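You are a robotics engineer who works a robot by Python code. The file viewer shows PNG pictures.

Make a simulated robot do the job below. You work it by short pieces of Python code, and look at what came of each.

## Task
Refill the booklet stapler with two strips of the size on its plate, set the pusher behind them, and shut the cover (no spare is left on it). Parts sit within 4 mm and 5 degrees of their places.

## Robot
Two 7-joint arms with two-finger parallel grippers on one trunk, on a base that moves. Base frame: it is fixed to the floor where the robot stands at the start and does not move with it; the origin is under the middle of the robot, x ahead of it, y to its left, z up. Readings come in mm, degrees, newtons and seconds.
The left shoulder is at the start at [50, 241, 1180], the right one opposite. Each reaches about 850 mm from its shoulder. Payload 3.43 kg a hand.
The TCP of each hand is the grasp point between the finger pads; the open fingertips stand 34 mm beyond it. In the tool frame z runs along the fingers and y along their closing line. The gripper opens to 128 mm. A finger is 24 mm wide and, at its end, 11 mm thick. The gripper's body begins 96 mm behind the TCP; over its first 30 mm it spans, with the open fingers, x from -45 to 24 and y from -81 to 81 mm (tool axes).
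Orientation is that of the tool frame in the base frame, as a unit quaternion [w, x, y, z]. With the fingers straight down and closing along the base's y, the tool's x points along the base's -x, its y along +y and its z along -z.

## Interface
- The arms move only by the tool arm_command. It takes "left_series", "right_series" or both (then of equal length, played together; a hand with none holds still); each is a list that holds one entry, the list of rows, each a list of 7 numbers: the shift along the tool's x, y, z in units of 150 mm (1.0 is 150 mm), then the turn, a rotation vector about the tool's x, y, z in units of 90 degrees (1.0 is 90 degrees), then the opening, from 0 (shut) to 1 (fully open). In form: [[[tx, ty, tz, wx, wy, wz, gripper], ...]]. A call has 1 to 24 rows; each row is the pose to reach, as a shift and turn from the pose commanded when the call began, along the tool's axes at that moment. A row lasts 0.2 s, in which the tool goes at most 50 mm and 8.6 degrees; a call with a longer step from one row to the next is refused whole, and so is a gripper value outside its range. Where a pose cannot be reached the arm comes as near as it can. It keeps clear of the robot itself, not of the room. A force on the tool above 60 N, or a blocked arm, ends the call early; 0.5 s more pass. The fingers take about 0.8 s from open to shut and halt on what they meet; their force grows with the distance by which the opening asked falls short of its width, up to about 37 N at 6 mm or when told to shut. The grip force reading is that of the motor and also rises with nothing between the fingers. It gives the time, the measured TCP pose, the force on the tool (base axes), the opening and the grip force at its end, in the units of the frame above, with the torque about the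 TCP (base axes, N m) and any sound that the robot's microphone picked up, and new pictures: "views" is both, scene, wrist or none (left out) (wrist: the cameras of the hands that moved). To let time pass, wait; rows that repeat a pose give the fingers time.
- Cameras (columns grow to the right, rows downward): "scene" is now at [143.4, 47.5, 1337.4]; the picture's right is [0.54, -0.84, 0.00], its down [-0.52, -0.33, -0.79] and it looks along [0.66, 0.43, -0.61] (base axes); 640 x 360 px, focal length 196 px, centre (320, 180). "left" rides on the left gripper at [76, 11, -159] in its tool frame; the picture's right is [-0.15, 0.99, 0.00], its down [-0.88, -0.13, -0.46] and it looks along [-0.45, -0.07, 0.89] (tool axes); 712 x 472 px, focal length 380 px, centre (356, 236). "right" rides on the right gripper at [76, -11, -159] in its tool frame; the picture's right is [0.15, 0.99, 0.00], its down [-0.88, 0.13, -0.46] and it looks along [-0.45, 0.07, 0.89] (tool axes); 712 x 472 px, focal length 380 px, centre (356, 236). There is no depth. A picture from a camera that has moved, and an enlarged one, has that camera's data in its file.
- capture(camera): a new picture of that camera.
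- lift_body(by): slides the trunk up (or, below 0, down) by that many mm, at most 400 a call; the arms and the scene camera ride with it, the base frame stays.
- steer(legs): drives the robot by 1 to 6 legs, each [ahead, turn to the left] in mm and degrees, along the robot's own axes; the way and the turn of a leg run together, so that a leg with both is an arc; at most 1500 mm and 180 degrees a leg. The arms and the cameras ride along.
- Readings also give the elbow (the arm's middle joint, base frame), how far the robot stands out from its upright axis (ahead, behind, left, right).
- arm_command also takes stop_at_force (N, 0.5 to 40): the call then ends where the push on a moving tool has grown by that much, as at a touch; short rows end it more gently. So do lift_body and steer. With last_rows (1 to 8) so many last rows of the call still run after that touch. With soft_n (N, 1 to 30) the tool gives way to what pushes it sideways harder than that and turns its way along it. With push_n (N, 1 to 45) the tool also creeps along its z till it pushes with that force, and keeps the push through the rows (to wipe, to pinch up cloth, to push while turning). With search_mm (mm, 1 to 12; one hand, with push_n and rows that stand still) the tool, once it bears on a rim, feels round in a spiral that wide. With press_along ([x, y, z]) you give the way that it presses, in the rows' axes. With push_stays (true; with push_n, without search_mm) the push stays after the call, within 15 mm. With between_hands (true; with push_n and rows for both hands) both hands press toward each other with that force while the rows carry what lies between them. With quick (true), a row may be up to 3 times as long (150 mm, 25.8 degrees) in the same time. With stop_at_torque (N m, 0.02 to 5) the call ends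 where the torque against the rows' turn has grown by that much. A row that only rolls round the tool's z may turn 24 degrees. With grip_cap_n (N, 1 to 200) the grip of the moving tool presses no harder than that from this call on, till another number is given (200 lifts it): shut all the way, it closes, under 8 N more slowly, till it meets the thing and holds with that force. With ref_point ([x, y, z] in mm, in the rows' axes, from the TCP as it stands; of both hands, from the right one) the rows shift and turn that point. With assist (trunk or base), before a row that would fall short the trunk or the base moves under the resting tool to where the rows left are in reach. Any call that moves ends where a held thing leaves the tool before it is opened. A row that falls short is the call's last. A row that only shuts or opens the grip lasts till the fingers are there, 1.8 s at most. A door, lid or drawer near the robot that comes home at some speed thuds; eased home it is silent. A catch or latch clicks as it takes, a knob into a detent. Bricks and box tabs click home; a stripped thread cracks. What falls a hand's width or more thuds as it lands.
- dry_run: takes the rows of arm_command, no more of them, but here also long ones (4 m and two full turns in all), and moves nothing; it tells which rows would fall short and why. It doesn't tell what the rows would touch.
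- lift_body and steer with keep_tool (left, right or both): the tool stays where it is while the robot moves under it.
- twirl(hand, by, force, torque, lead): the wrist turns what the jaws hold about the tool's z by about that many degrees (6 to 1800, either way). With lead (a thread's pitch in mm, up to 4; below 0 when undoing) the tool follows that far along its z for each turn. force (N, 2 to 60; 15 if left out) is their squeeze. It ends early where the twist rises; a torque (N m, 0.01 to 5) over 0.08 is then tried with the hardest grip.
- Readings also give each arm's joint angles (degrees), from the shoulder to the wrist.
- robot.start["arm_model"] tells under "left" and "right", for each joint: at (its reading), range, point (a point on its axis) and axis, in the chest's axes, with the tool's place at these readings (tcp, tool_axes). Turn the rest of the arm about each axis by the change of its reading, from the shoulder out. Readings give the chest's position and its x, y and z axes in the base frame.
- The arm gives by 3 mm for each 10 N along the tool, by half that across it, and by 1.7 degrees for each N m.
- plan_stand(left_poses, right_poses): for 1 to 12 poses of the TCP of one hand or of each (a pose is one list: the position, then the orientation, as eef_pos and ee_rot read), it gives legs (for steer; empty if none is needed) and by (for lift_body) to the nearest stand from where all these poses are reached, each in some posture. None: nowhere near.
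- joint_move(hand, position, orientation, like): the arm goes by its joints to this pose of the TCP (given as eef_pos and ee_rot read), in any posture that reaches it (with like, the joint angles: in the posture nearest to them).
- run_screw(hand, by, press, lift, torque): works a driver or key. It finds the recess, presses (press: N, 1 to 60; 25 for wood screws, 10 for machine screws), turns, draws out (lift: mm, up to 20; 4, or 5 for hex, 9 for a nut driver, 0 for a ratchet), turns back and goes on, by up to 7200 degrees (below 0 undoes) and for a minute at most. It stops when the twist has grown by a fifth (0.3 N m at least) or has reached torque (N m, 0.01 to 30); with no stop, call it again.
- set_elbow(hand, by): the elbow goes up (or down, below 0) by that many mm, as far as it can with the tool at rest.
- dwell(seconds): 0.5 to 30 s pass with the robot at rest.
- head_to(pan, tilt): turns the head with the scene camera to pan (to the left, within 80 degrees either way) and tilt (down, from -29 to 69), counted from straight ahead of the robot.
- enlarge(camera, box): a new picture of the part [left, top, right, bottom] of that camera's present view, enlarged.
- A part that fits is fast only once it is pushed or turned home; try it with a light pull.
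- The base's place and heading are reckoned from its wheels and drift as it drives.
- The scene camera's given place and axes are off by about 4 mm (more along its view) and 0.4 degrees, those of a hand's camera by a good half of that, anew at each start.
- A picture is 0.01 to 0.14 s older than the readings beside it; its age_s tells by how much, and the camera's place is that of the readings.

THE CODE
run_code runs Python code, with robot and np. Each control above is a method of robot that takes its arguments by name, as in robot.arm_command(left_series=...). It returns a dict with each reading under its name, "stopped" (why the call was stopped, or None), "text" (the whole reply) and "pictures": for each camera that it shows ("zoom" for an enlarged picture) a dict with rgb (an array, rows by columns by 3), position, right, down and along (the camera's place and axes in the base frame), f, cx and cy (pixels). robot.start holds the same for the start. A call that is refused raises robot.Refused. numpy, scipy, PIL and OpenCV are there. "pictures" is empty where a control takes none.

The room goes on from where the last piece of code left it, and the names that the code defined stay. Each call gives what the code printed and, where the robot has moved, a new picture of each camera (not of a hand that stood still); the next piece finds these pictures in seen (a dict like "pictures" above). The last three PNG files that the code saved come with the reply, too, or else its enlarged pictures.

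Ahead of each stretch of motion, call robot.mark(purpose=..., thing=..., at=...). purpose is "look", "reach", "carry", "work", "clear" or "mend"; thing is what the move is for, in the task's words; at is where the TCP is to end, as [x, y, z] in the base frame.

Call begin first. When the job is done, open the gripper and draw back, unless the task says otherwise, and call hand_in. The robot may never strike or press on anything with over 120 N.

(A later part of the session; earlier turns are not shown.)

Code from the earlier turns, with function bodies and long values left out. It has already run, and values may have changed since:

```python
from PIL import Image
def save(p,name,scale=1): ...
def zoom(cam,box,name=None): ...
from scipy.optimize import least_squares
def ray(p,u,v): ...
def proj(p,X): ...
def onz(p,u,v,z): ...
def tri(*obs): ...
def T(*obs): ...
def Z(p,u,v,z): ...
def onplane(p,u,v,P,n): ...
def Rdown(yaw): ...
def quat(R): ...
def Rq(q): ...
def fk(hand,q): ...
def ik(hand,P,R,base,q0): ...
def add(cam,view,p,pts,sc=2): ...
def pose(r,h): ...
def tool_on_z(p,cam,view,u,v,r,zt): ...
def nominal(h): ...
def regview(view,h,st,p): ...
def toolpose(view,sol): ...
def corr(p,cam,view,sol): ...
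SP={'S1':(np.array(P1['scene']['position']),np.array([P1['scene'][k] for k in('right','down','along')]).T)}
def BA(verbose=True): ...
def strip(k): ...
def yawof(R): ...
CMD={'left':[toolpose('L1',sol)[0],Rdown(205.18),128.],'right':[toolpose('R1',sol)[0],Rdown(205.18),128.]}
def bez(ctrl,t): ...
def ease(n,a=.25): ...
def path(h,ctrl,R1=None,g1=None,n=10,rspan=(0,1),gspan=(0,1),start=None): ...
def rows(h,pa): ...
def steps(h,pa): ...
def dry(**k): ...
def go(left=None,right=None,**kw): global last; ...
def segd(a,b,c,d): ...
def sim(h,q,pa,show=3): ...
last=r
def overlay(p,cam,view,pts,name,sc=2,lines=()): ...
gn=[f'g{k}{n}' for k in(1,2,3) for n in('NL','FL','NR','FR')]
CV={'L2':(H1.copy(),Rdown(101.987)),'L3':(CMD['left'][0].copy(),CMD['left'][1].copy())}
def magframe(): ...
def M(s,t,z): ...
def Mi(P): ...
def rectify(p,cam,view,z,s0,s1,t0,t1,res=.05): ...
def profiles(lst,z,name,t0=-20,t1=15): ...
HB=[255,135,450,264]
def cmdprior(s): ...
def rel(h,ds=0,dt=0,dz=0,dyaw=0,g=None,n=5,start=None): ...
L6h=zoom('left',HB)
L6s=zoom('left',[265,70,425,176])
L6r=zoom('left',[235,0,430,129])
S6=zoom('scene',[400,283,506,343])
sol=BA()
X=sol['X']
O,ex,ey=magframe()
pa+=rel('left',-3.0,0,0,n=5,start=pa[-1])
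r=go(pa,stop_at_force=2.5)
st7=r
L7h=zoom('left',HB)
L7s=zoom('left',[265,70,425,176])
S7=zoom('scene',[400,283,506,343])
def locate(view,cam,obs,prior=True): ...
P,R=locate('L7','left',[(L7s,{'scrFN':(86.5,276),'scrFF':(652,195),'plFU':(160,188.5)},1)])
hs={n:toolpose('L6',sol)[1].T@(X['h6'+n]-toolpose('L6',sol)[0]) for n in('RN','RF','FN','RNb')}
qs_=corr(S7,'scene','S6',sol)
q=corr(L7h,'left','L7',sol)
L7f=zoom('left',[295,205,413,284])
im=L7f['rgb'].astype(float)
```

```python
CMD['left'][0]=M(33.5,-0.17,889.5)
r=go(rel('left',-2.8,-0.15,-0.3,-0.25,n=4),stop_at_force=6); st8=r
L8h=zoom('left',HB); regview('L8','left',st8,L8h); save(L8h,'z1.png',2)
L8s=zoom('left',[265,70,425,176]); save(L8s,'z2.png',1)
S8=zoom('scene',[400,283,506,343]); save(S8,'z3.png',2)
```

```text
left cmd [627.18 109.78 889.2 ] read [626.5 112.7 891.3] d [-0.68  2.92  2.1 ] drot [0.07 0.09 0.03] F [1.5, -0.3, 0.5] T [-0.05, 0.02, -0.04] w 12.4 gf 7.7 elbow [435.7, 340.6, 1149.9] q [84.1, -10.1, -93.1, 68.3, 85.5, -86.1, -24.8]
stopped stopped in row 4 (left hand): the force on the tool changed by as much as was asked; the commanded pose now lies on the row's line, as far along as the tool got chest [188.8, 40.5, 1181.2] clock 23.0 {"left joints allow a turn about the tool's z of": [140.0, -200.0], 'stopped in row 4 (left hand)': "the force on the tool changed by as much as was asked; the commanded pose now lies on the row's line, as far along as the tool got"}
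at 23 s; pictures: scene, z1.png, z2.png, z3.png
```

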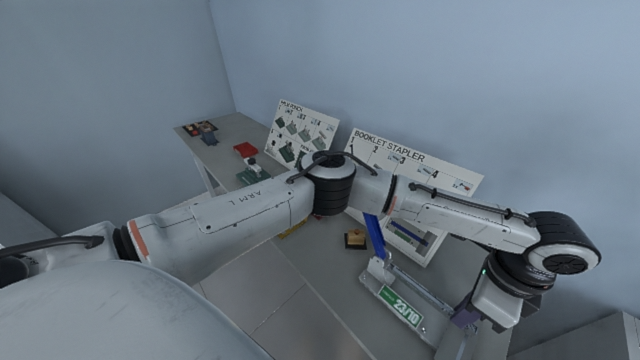

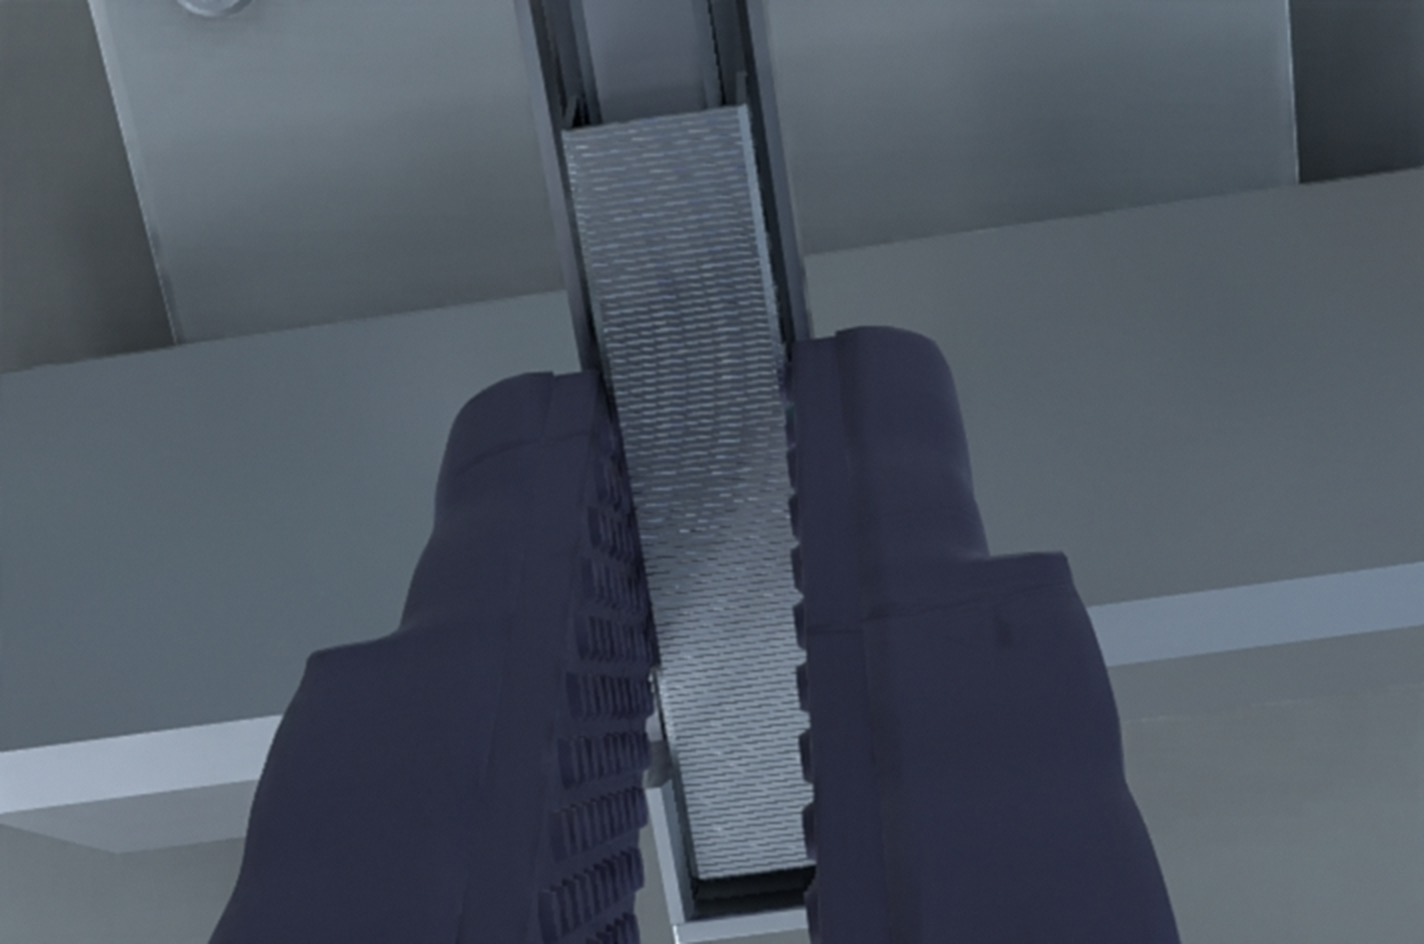

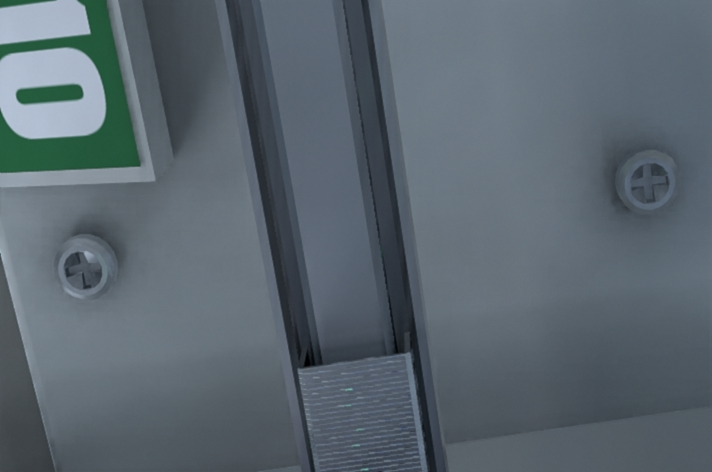

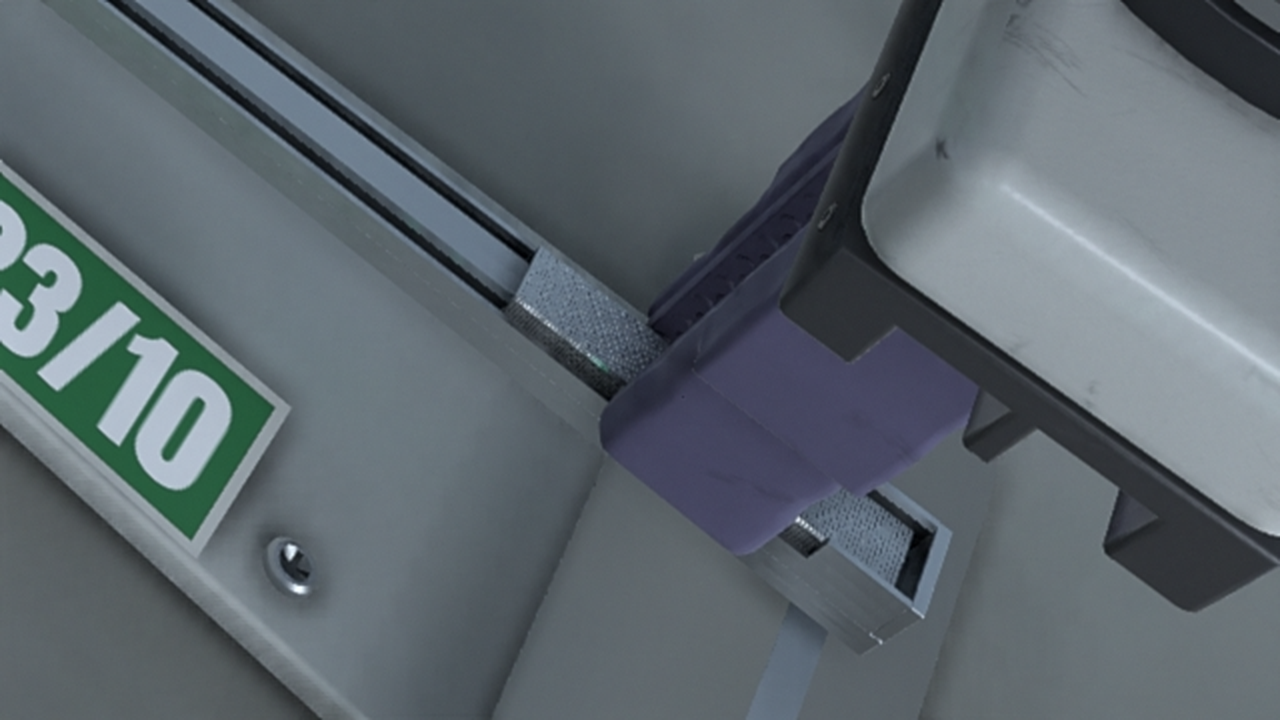

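```python
P,R=locate('L8','left',[(L8s,{'scrFN':(84,269.5),'scrFF':(649.5,183),'plFU':(156.5,181)},1)])
for n in hs: print(n,Mi(P+R@hs[n]))
CMD['left'][0]=P-ex*1.1-ey*0.4-[0,0,.8]
robot.mark(purpose='clear',thing='first strip of 23/10 staples',at=P.tolist())
r=go([[CMD['left'][0],CMD['left'][1],20.]]); st9=r
L9h=zoom('left',HB); regview('L9','left',st9,L9h); save(L9h,'z1.png',2)
L9s=zoom('left',[265,70,425,176]); save(L9s,'z2.png',1)
S9=zoom('scene',[400,283,506,343]); save(S9,'z3.png',2)
```

```text
L8 [ 0.14 -0.17  0.39 -0.02 -0.02  0.03] res [ 0.1  0.3  0.2 -0.  -0.2 -0.2]
tool [ 33.46   0.11 890.96] yaw 101.62 tilt s,t 0.04 -0.11 cmd [ 30.7   -0.32 889.2 ] 101.58
RN [ 63.68  -6.02 859.53]
RF [ 63.71   6.47 859.95]
FN [  3.32  -6.34 860.02]
RNb [ 63.66  -6.28 850.1 ]
left cmd [626.88 111.41 890.16] read [627.4 112.1 889.6] d [ 0.52  0.69 -0.56] drot [0.07 0.09 0.03] F [0.8, -0.7, -0.5] T [-0.03, 0.0, 0.01] w 19.3 gf 0.1 elbow [431.1, 343.7, 1147.5] q [84.0, -10.1, -93.2, 68.3, 85.4, -86.0, -24.8]
stopped None chest [188.8, 40.5, 1181.2] clock 23.8 {'left_mean force': [-0.27, 0.18, 0.8], 'right_mean force': [0.03, -0.06, -0.2], "left joints allow a turn about the tool's z of": [140.0, -200.0]}
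at 24 s; pictures: scene, left, z1.png, z2.png, z3.png
```

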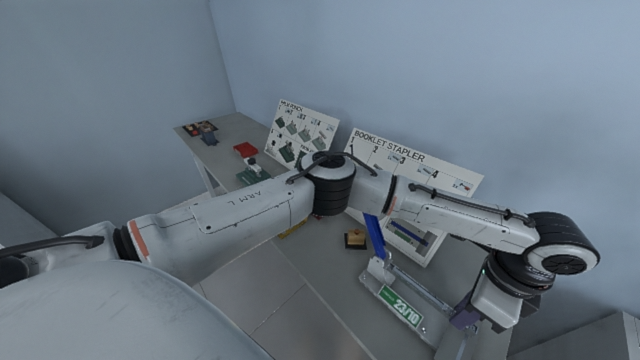

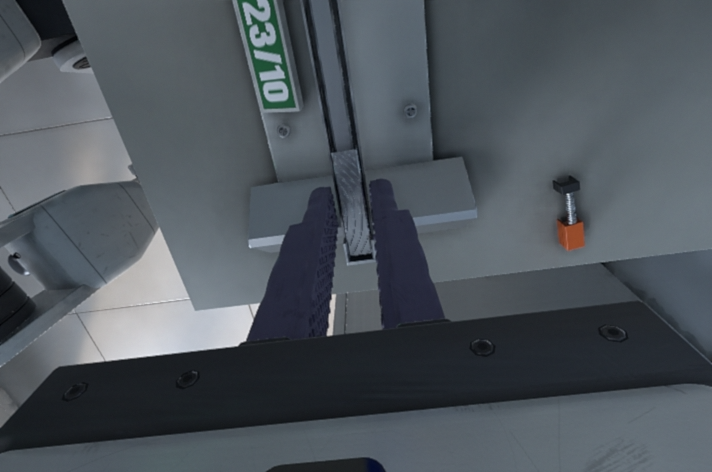

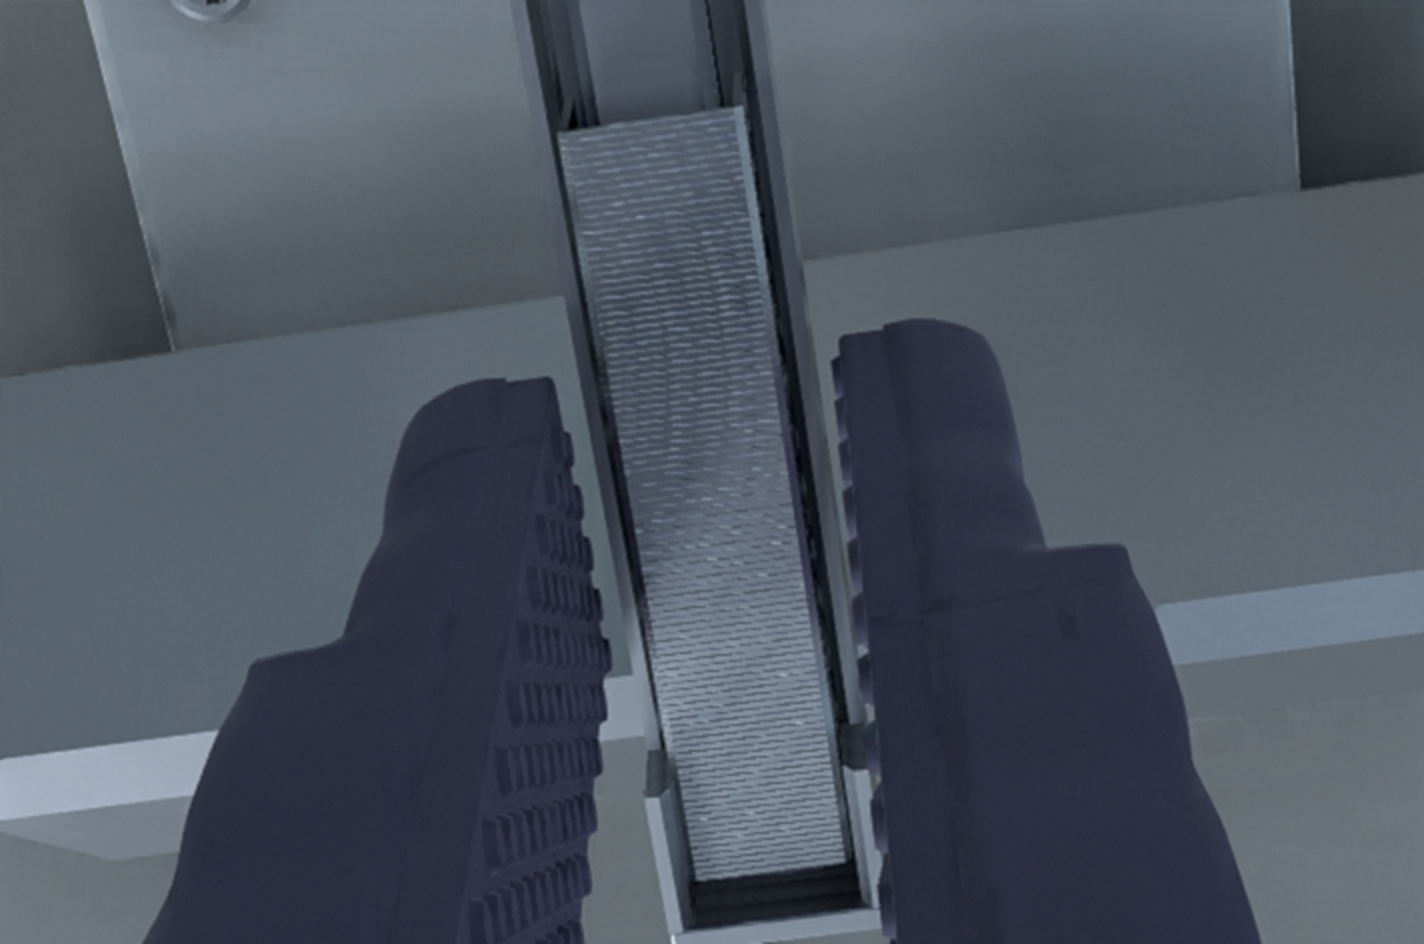

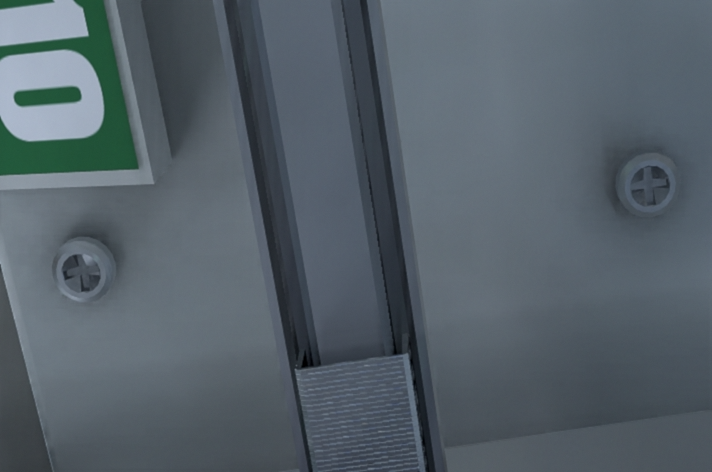

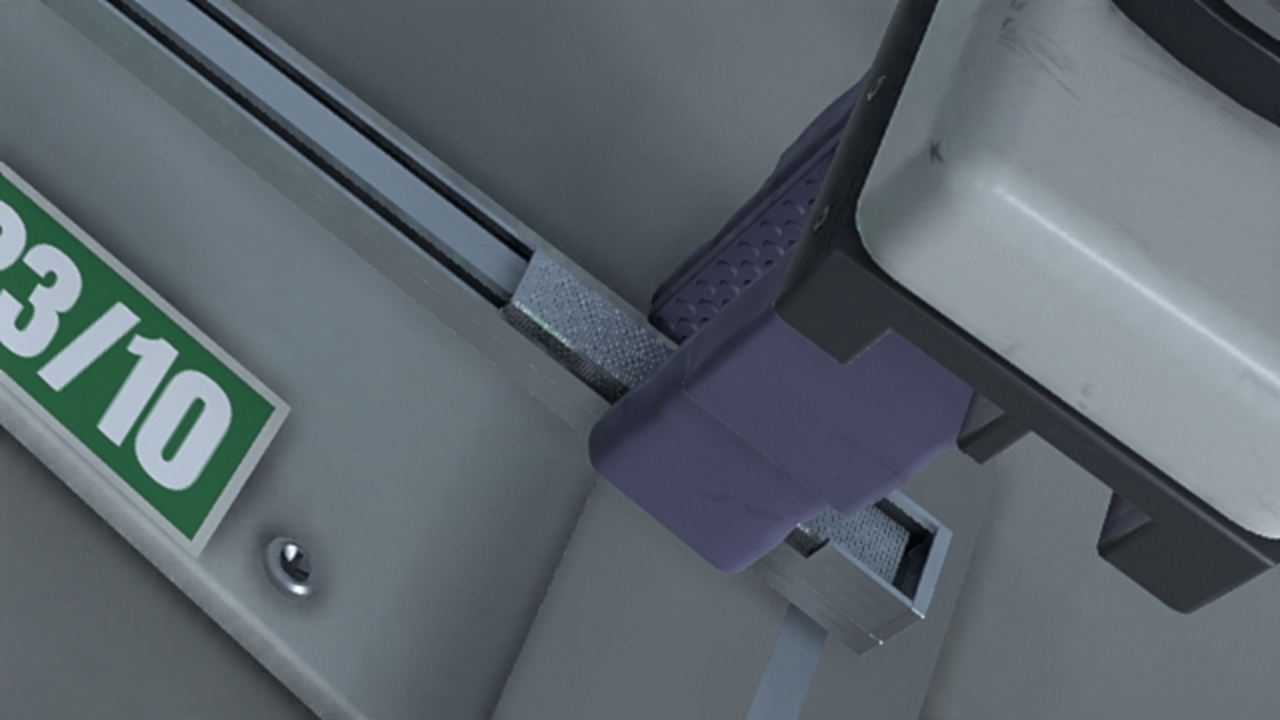

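```python
P,R=locate('L9','left',[(L9s,{'scrFN':(81.5,272.5),'scrFF':(649.5,186),'plFU':(154.5,184)},1)])
qs_=corr(S9,'scene','S6',sol); q=corr(L9h,'left','L9',sol)
print(Mi(T((qs_,537,249),(q,742,107))[0]),[Mi(Z(q,*uv,859.3)) for uv in[(562,133),(742,107),(695,882),(849,863)]])
c2,y2,_,_=strip(2); c2=c2-ey*0.8
H3=c2+[0,0,34+12]
p3=path('left',[[CMD['left'][0][0],CMD['left'][0][1],985],[CMD['left'][0][0]-30,CMD['left'][0][1],980],[350,230,950],[320,480,950],[H3[0],H3[1]-10,970],[H3[0],H3[1],950],H3],Rdown(y2),20,n=24)
for P,R,g in p3: print(P.round(0),Mi(P).round(0))
dry(left=p3); print(sim('left',last['left_joint angles'],p3,0))
```

```text
L9 [ 0.26  0.3   0.32  0.   -0.03  0.04] res [ 0.3  0.4  0.2 -0.1 -0.4 -0.3]
tool [ 33.61   0.25 889.69] yaw 101.64 tilt s,t 0.06 -0.08 cmd [ 32.36  -0.29 890.16] 101.58
[ 63.51   6.33 857.76] [array([ 63.87,  -6.17, 859.3 ]), array([ 63.85,   6.39, 859.3 ]), array([  3.63,  -6.22, 859.3 ]), array([  3.58,   6.  , 859.3 ])]
[627. 111. 899.] [ 32.  -0. 899.]
[625. 112. 914.] [ 33.  -2. 914.]
[618. 114. 935.] [ 37.  -8. 935.]
[598. 125. 952.] [ 51. -26. 952.]
[569. 145. 960.] [ 77. -50. 960.]
[538. 172. 963.] [110. -75. 963.]
[511. 204. 964.] [146. -95. 964.]
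[487. 238. 963.] [ 184. -112.  963.]
[467. 274. 962.] [ 224. -124.  962.]
[451. 312. 961.] [ 265. -132.  961.]
[439. 352. 960.] [ 306. -135.  960.]
[431. 393. 958.] [ 348. -135.  958.]
[427. 434. 957.] [ 389. -130.  957.]
[427. 476. 956.] [ 430. -122.  956.]
[430. 517. 954.] [ 470. -110.  954.]
[437. 558. 951.] [508. -95. 951.]
[448. 598. 947.] [545. -77. 947.]
[461. 637. 941.] [581. -56. 941.]
[477. 674. 929.] [613. -33. 929.]
[490. 700. 909.] [636. -15. 909.]
[496. 711. 883.] [646.  -6. 883.]
[498. 713. 861.] [648.  -4. 861.]
[498. 714. 845.] [648.  -4. 845.]
[498. 714. 837.] [648.  -4. 837.]
{'left': (np.float64(41.56146919583149), np.float64(0.014123767914362649))}
every row is in reach
(array([  77.47,   46.56,  -88.  ,   45.61,   88.81,  -78.9 , -104.85]), np.float64(156.1364932638582))
at 24 s; pictures: scene
```

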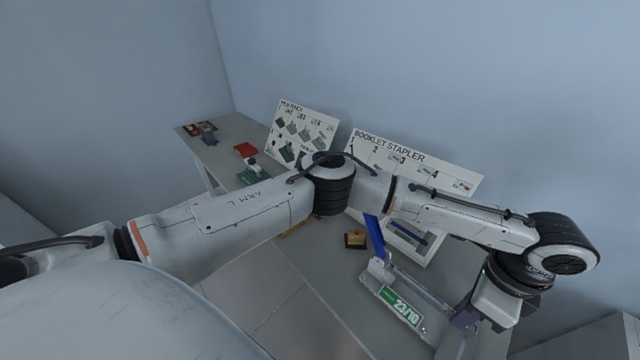

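```python
robot.mark(purpose='reach',thing='second strip of 23/10 staples',at=(c2+[0,0,30.5]).tolist())
r=go(p3); st10=r
L10=zoom('left',[270,125,465,254]); regview('L10','left',st10,L10); save(L10,'z1.png',2)
S10=zoom('scene',[400,283,506,343]); save(S10,'z3.png',2)
S10b=zoom('scene',[240,165,346,225]); save(S10b,'z2.png',2)
print({n:(2*proj(corr(L10,'left','L10',sol),sol['X'][n])).round(0) for n in gn[4:]})
```

```text
left cmd [498.13 713.85 836.91] read [498.1 713.6 835.5] d [-0.03 -0.25 -1.41] drot [-0.02  0.16  0.3 ] F [0.5, -0.6, 0.2] T [0.01, 0.0, -0.01] w 19.3 gf 0.1 elbow [243.7, 566.3, 1131.3] q [77.3, 46.2, -87.6, 44.9, 88.5, -79.1, -104.9]
stopped None chest [189.1, 40.4, 1180.0] clock 29.1 {"left joints allow a turn about the tool's z of": [60.0, -270.0]}
{'g2NL': array([487., 156.]), 'g2FL': array([655., 132.]), 'g2NR': array([606., 867.]), 'g2FR': array([753., 849.]), 'g3NL': array([822., 124.]), 'g3FL': array([980.,  48.]), 'g3NR': array([1118.,  783.]), 'g3FR': array([1260.,  725.])}
at 29 s; pictures: scene, left, z1.png, z3.png, z2.png
```

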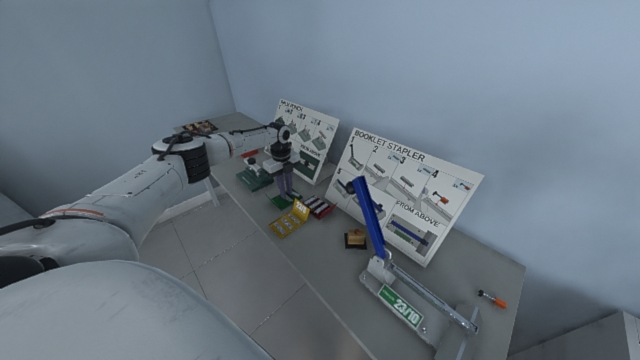

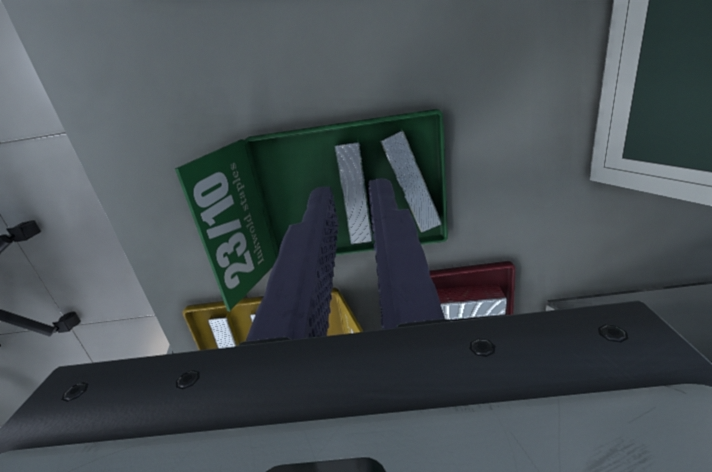

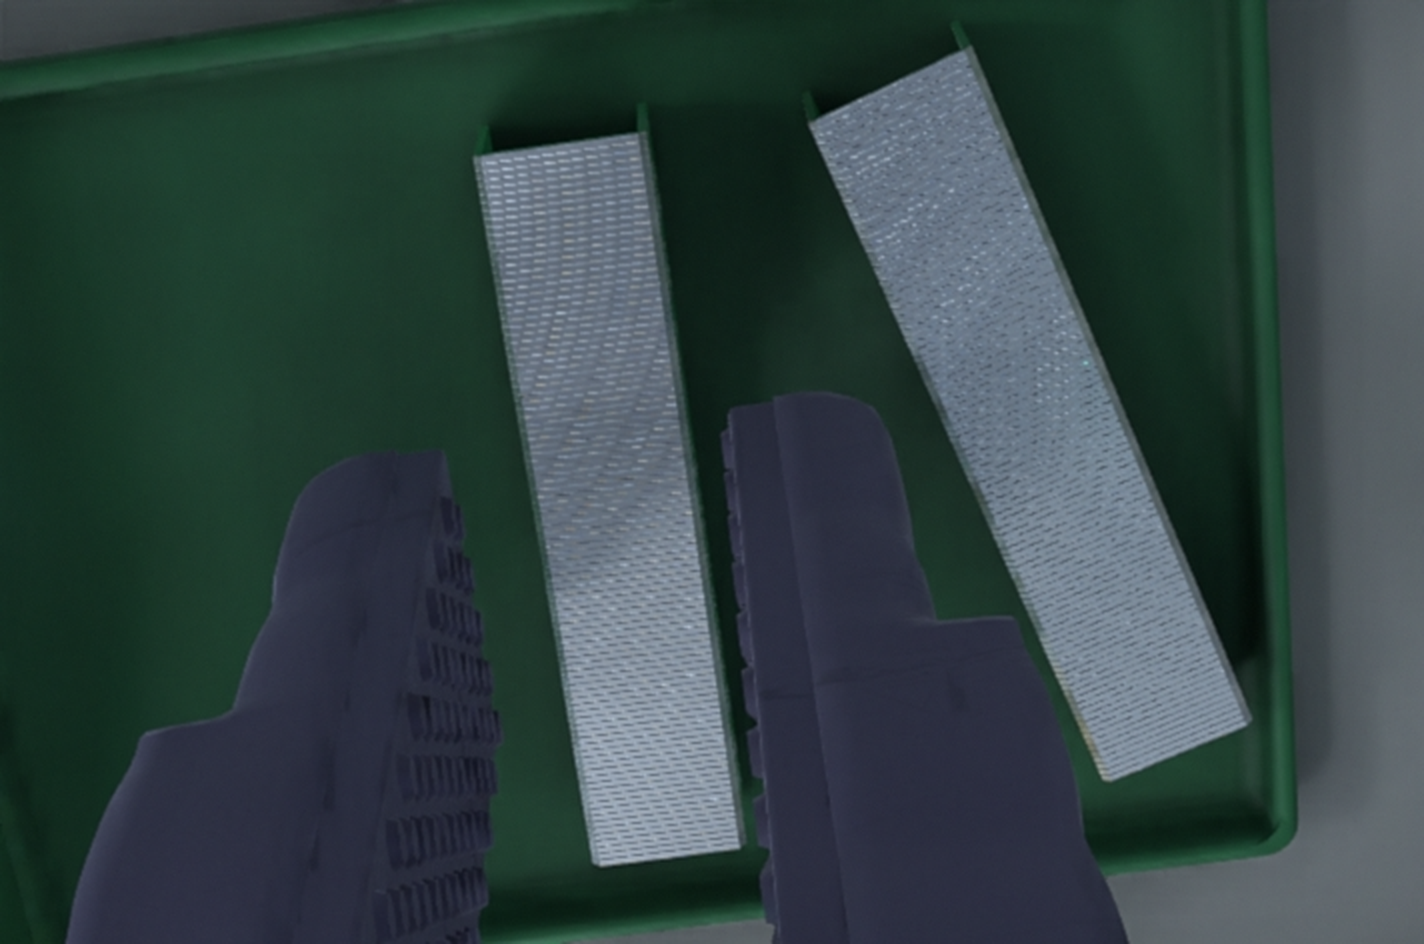

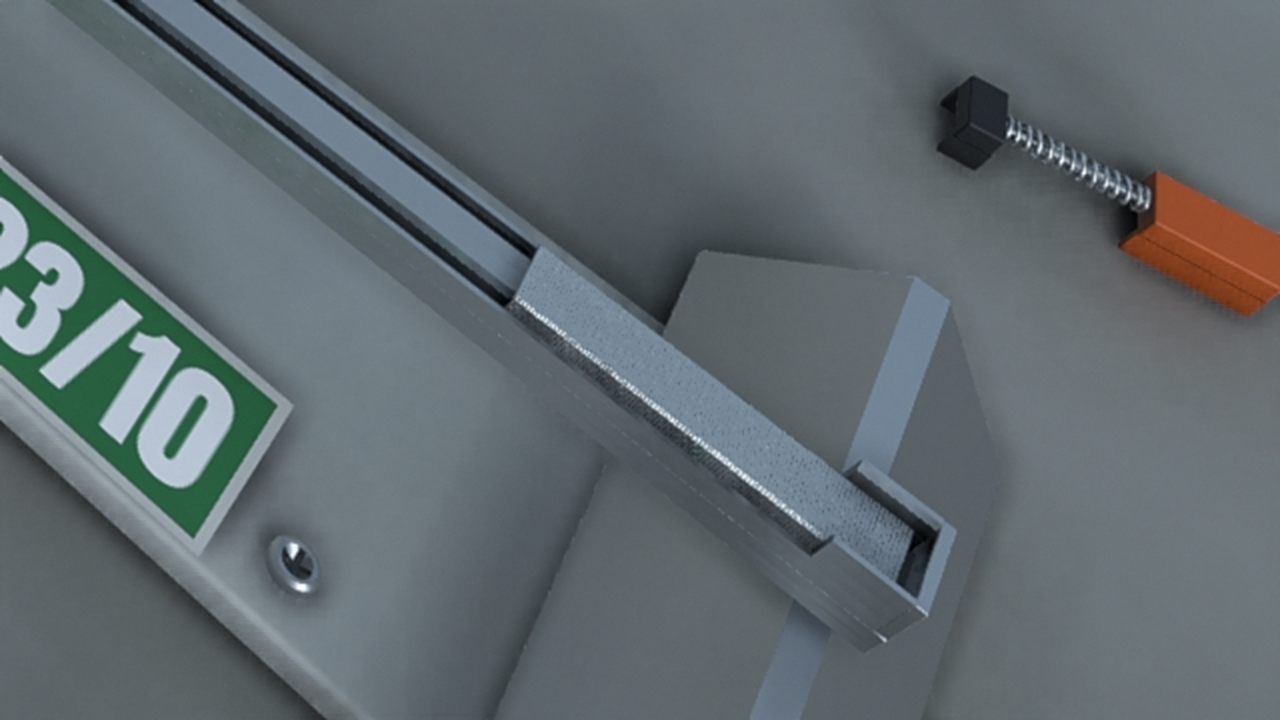

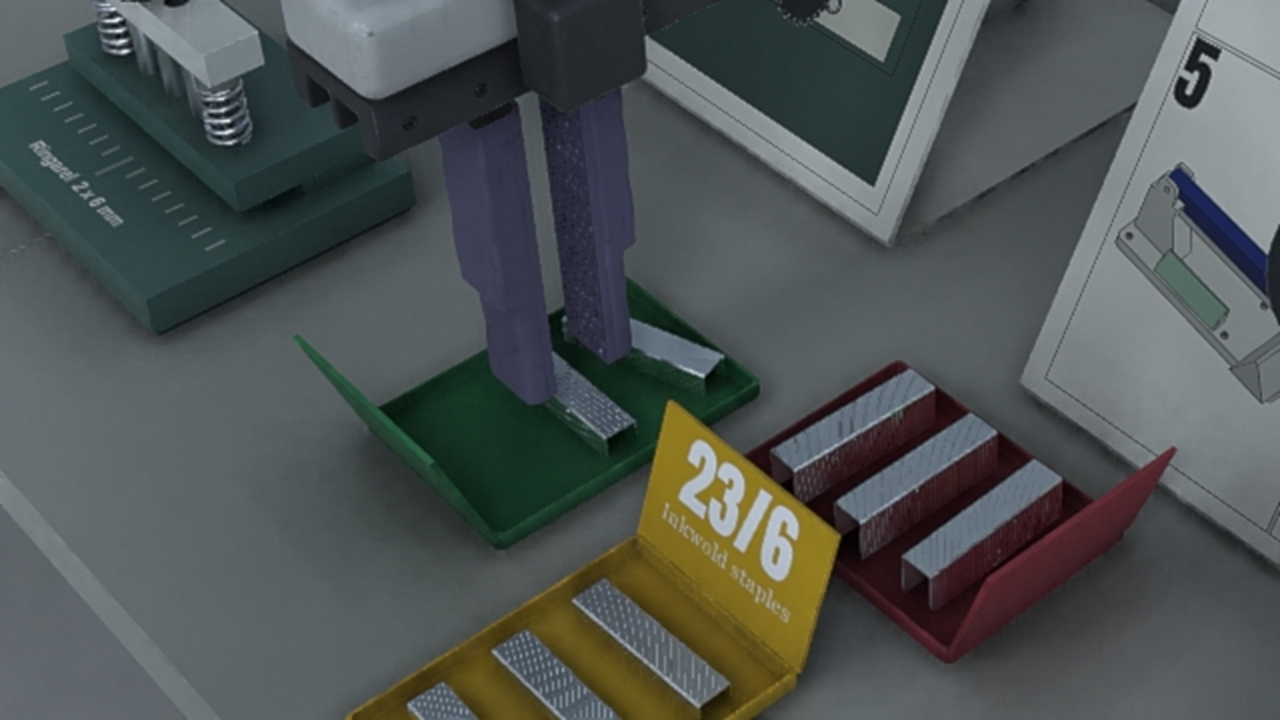

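```python
SP['S10']=(np.array(S10['position']),np.array([S10[k] for k in('right','down','along')]).T)
locate('S10','scene',[(S10,{'scrFN':(296,561),'plFU':(294,405),'plFL':(200,554),'noseF':(956,528),'noseN':(927,614),'cheekF':(864,459),'poRF':(1157,171),'pbRF':(973,75)},2)])
profiles([(S10,'scene','S10',18,26),(S10,'scene','S10',52,60),(S10,'scene','S10',70,80)],855.3,'z1.png',-15,15)
d10={'g2NL':(477,157),'g2FL':(645,131),'g2NR':(595,867),'g2FR':(743,848),'g3NL':(810,123),'g3FL':(970,47),'g3NR':(1107,782),'g3FR':(1249,723)}
q=corr(L10,'left','tool',sol); c2,y2,_,_=strip(2)
def f(w):
    R=Rdown(w[3]); return (proj(q,[(R.T@(sol['X'][n]-w[:3])) for n in d10])-np.array(list(d10.values()))/2).ravel()
s=least_squares(f,np.r_[CMD['left'][0],y2]); print(s.x,s.fun.round(1),c2,y2,toolpose('L10',sol)[0]); w10=s.x
print('strip in tool',Rdown(w10[3]).T@(c2-w10[:3]),y2-w10[3])
print('strip3 edge in tool',[Rdown(w10[3]).T@(sol['X'][n]-w10[:3]) for n in('g3NL','g3NR')])
```

```text
S10 [-0.05 -0.03  0.03 -0.01 -0.01  0.03] res [ 0.6  0.2 -0.  -0.1 -0.5 -0.1 -0.   0.2  0.5 -0.3 -0.6  0.2  0.1 -0.1 -0.1 -0.1]
S10 cam [ 127.2  -316.33 1337.74] tan -0.6556958627345615
S10 cam [ 127.2  -316.33 1337.74] tan -0.6556958627345615
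S10 cam [ 127.2  -316.33 1337.74] tan -0.6556958627345615
[498.33 714.04 836.22 101.61] [-0.1 -0.6 -0.5  0.4  0.3 -0.2 -0.2 -0.1  0.6  0.2 -0.3  0.1  0.4 -0.2  0.   0.4] [498.92 714.02 790.91] 101.30646969472542 [497.68 713.98 836.08]
strip in tool [-0.14  0.57 45.3 ] -0.300229844813245
strip3 edge in tool [array([28.7 , 19.22, 45.39]), array([-28.6 ,  37.15,  45.55])]
at 29 s; pictures: z1.png
```

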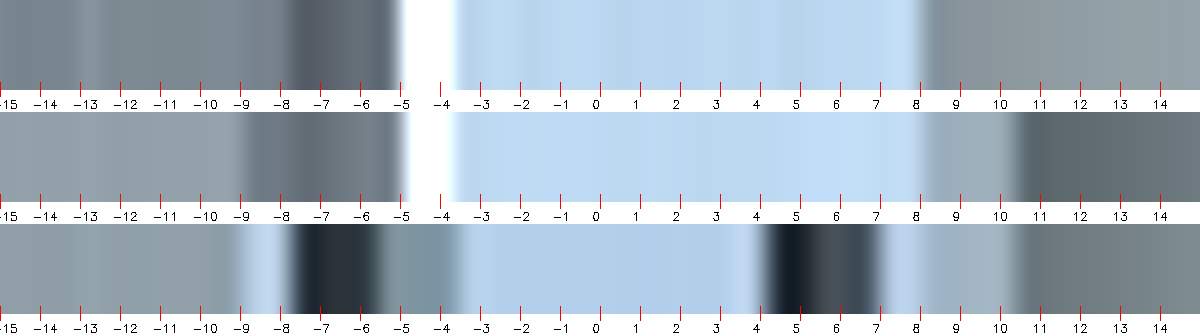

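```python
pa=rel('left',-0.1,0.57,-14.5,-0.3,n=4)
pa+=[[pa[-1][0],pa[-1][1],0]]
r=go(pa,grip_cap_n=8); st11=r
L11h=zoom('left',HB); save(L11h,'z1.png',2)
```

```text
left cmd [498.71 713.87 822.41] read [498.8 715.3 822.3] d [ 0.09  1.43 -0.11] drot [0.15 0.18 0.03] F [0.1, 0.7, -0.7] T [0.0, -0.02, 0.04] w 12.6 gf 10.5 elbow [249.0, 561.9, 1121.4] q [75.7, 45.1, -87.3, 42.9, 88.5, -77.7, -106.3]
stopped None chest [189.1, 40.4, 1180.0] clock 31.3 {"left joints allow a turn about the tool's z of": [60.0, -270.0]}
at 31 s; pictures: scene, left, z1.png
```

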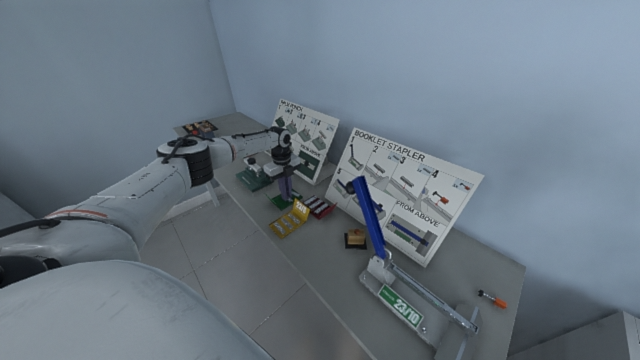

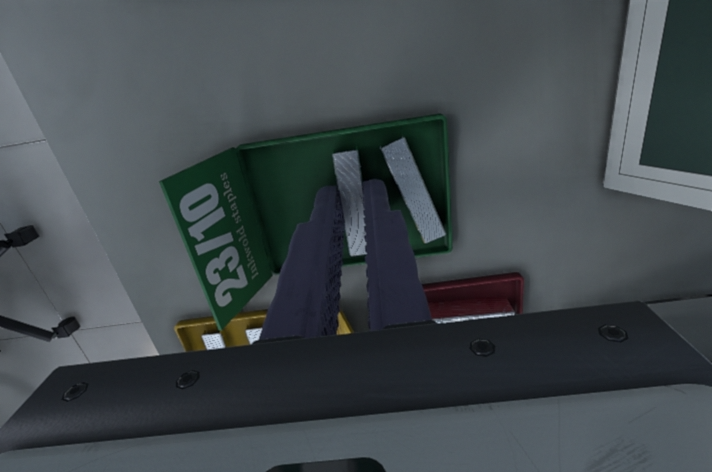

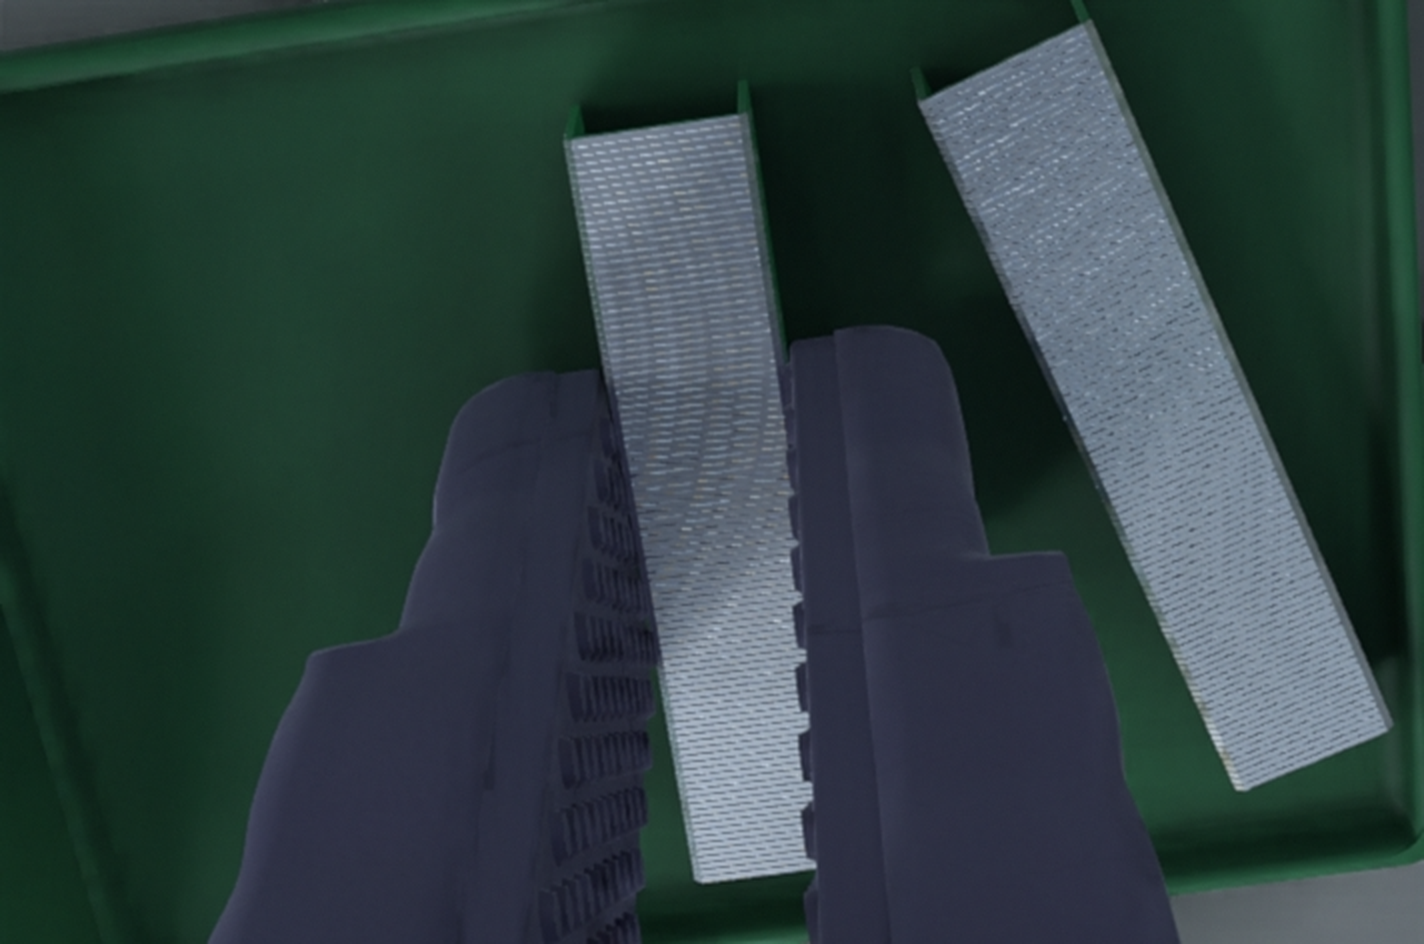

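```python
q=corr(L11h,'left','tool',sol)
def zlen(q,a_,b_,L=60.1):
    def ln(z): return np.linalg.norm(onz(q,a_[0]/2,a_[1]/2,z)-onz(q,b_[0]/2,b_[1]/2,z))
    return 30+(L-ln(30))/(ln(31)-ln(30))
print('first',zlen(q,(567,129),(696,880)),zlen(q,(1263,70),(1305,834)))
print('second',zlen(q,(568,138),(698,884)),zlen(q,(919,103),(1240,792)),zlen(q,(1089,21),(1391,727)))
print([onz(q,u/2,v/2,31.7) for u,v in[(568,138),(746,113),(698,884)]])
G2=CMD['left'][0].copy()
H4=M(63.8+30.6+3,0,858.7+42+5)
p4=path('left',[[G2[0],G2[1],990],[G2[0],G2[1]-10,980],[320,480,950],[330,260,950],[H4[0]-50,H4[1]-15,975],[H4[0],H4[1],965],H4],Rdown(101.6),None,n=24)
for P,R,g in p4: print(P.round(0),Mi(P).round(0))
dry(left=p4); print(sim('left',last['left_joint angles'],p4,4))
```

```text
first 29.698967865899547 29.998968672517
second 30.476316320000112 31.282468976915776 31.816762932190986
[array([29.5 , -6.19, 31.7 ]), array([29.43,  6.32, 31.7 ]), array([-30.99,  -6.32,  31.7 ])]
[499. 714. 830.] [648.  -3. 830.]
[499. 714. 845.] [648.  -4. 845.]
[498. 713. 866.] [647.  -4. 866.]
[496. 710. 894.] [645.  -7. 894.]
[489. 697. 925.] [634. -16. 925.]
[474. 668. 946.] [609. -37. 946.]
[457. 633. 956.] [578. -60. 956.]
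[443. 597. 960.] [545. -81. 960.]
[432. 559. 961.] [ 510. -100.  961.]
[424. 520. 962.] [ 473. -116.  962.]
[419. 481. 961.] [ 436. -129.  961.]
[418. 441. 961.] [ 397. -138.  961.]
[421. 401. 961.] [ 358. -143.  961.]
[429. 363. 960.] [ 318. -143.  960.]
[442. 325. 960.] [ 279. -138.  960.]
[459. 290. 960.] [ 241. -128.  960.]
[482. 257. 960.] [ 204. -113.  960.]
[509. 228. 959.] [170. -92. 959.]
[540. 203. 956.] [140. -67. 956.]
[569. 187. 951.] [118. -41. 951.]
[594. 178. 942.] [104. -19. 942.]
[609. 175. 928.] [ 98.  -5. 928.]
[613. 175. 914.] [ 97.  -0. 914.]
[614. 175. 906.] [ 97.  -0. 906.]
{'left': (np.float64(39.618337447269575), np.float64(0.03064700371471143))}
every row is in reach
   [499. 714. 830.] [  77.   46.  -87.   45.   88.  -78. -106.] 0.0 [ 245.  565. 1127.] 310
   [489. 697. 925.] [ 86.  53. -86.  59.  88. -89. -98.] 0.0 [ 212.  580. 1167.] 308
   [432. 559. 961.] [ 88.  68. -85. 103.  90. -94. -69.] 0.0 [ 134.  591. 1178.] 221
   [421. 401. 961.] [ 89.  59. -85. 126.  92. -94. -37.] 0.0 [ 185.  586. 1177.] 165
   [482. 257. 960.] [ 89.  28. -86. 117.  91. -93. -15.] 0.0 [ 332.  517. 1178.] 185
   [594. 178. 942.] [ 88.   4. -89.  86.  88. -91. -22.] 0.0 [ 411.  416. 1172.] 150
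   [614. 175. 906.] [ 85.   2. -91.  79.  86. -88. -26.] 0.0 [ 416.  401. 1154.] 132
(array([ 85.33,   1.55, -91.1 ,  79.29,  85.63, -87.93, -25.72]), np.float64(131.51423258468776))
at 31 s; pictures: scene
```

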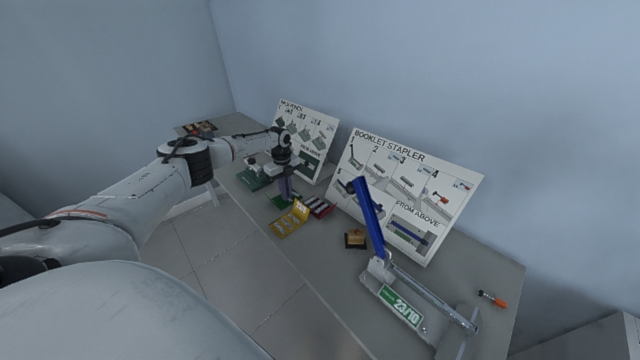

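```python
robot.mark(purpose='carry',thing='second strip of 23/10 staples',at=M(93,0,890.5).tolist())
r=go(p4); st12=r
L12h=zoom('left',HB); regview('L12','left',st12,L12h); save(L12h,'z1.png',2)
L12r=zoom('left',[235,0,430,129]); save(L12r,'z2.png',2)
S12=zoom('scene',[380,270,486,330]); save(S12,'z3.png',2)
```

```text
left cmd [613.95 175.16 905.7 ] read [615.2 176.2 904. ] d [ 1.25  1.04 -1.7 ] drot [0.07 0.09 0.01] F [0.3, -0.2, -0.6] T [0.02, -0.03, 0.02] w 12.5 gf 10.5 elbow [415.9, 403.6, 1157.1] q [85.2, 1.7, -91.4, 79.0, 85.5, -87.6, -26.0]
stopped None chest [188.1, 40.9, 1181.7] clock 36.6 {"left joints allow a turn about the tool's z of": [140.0, -200.0]}
at 37 s; pictures: scene, left, z1.png, z2.png, z3.png
```

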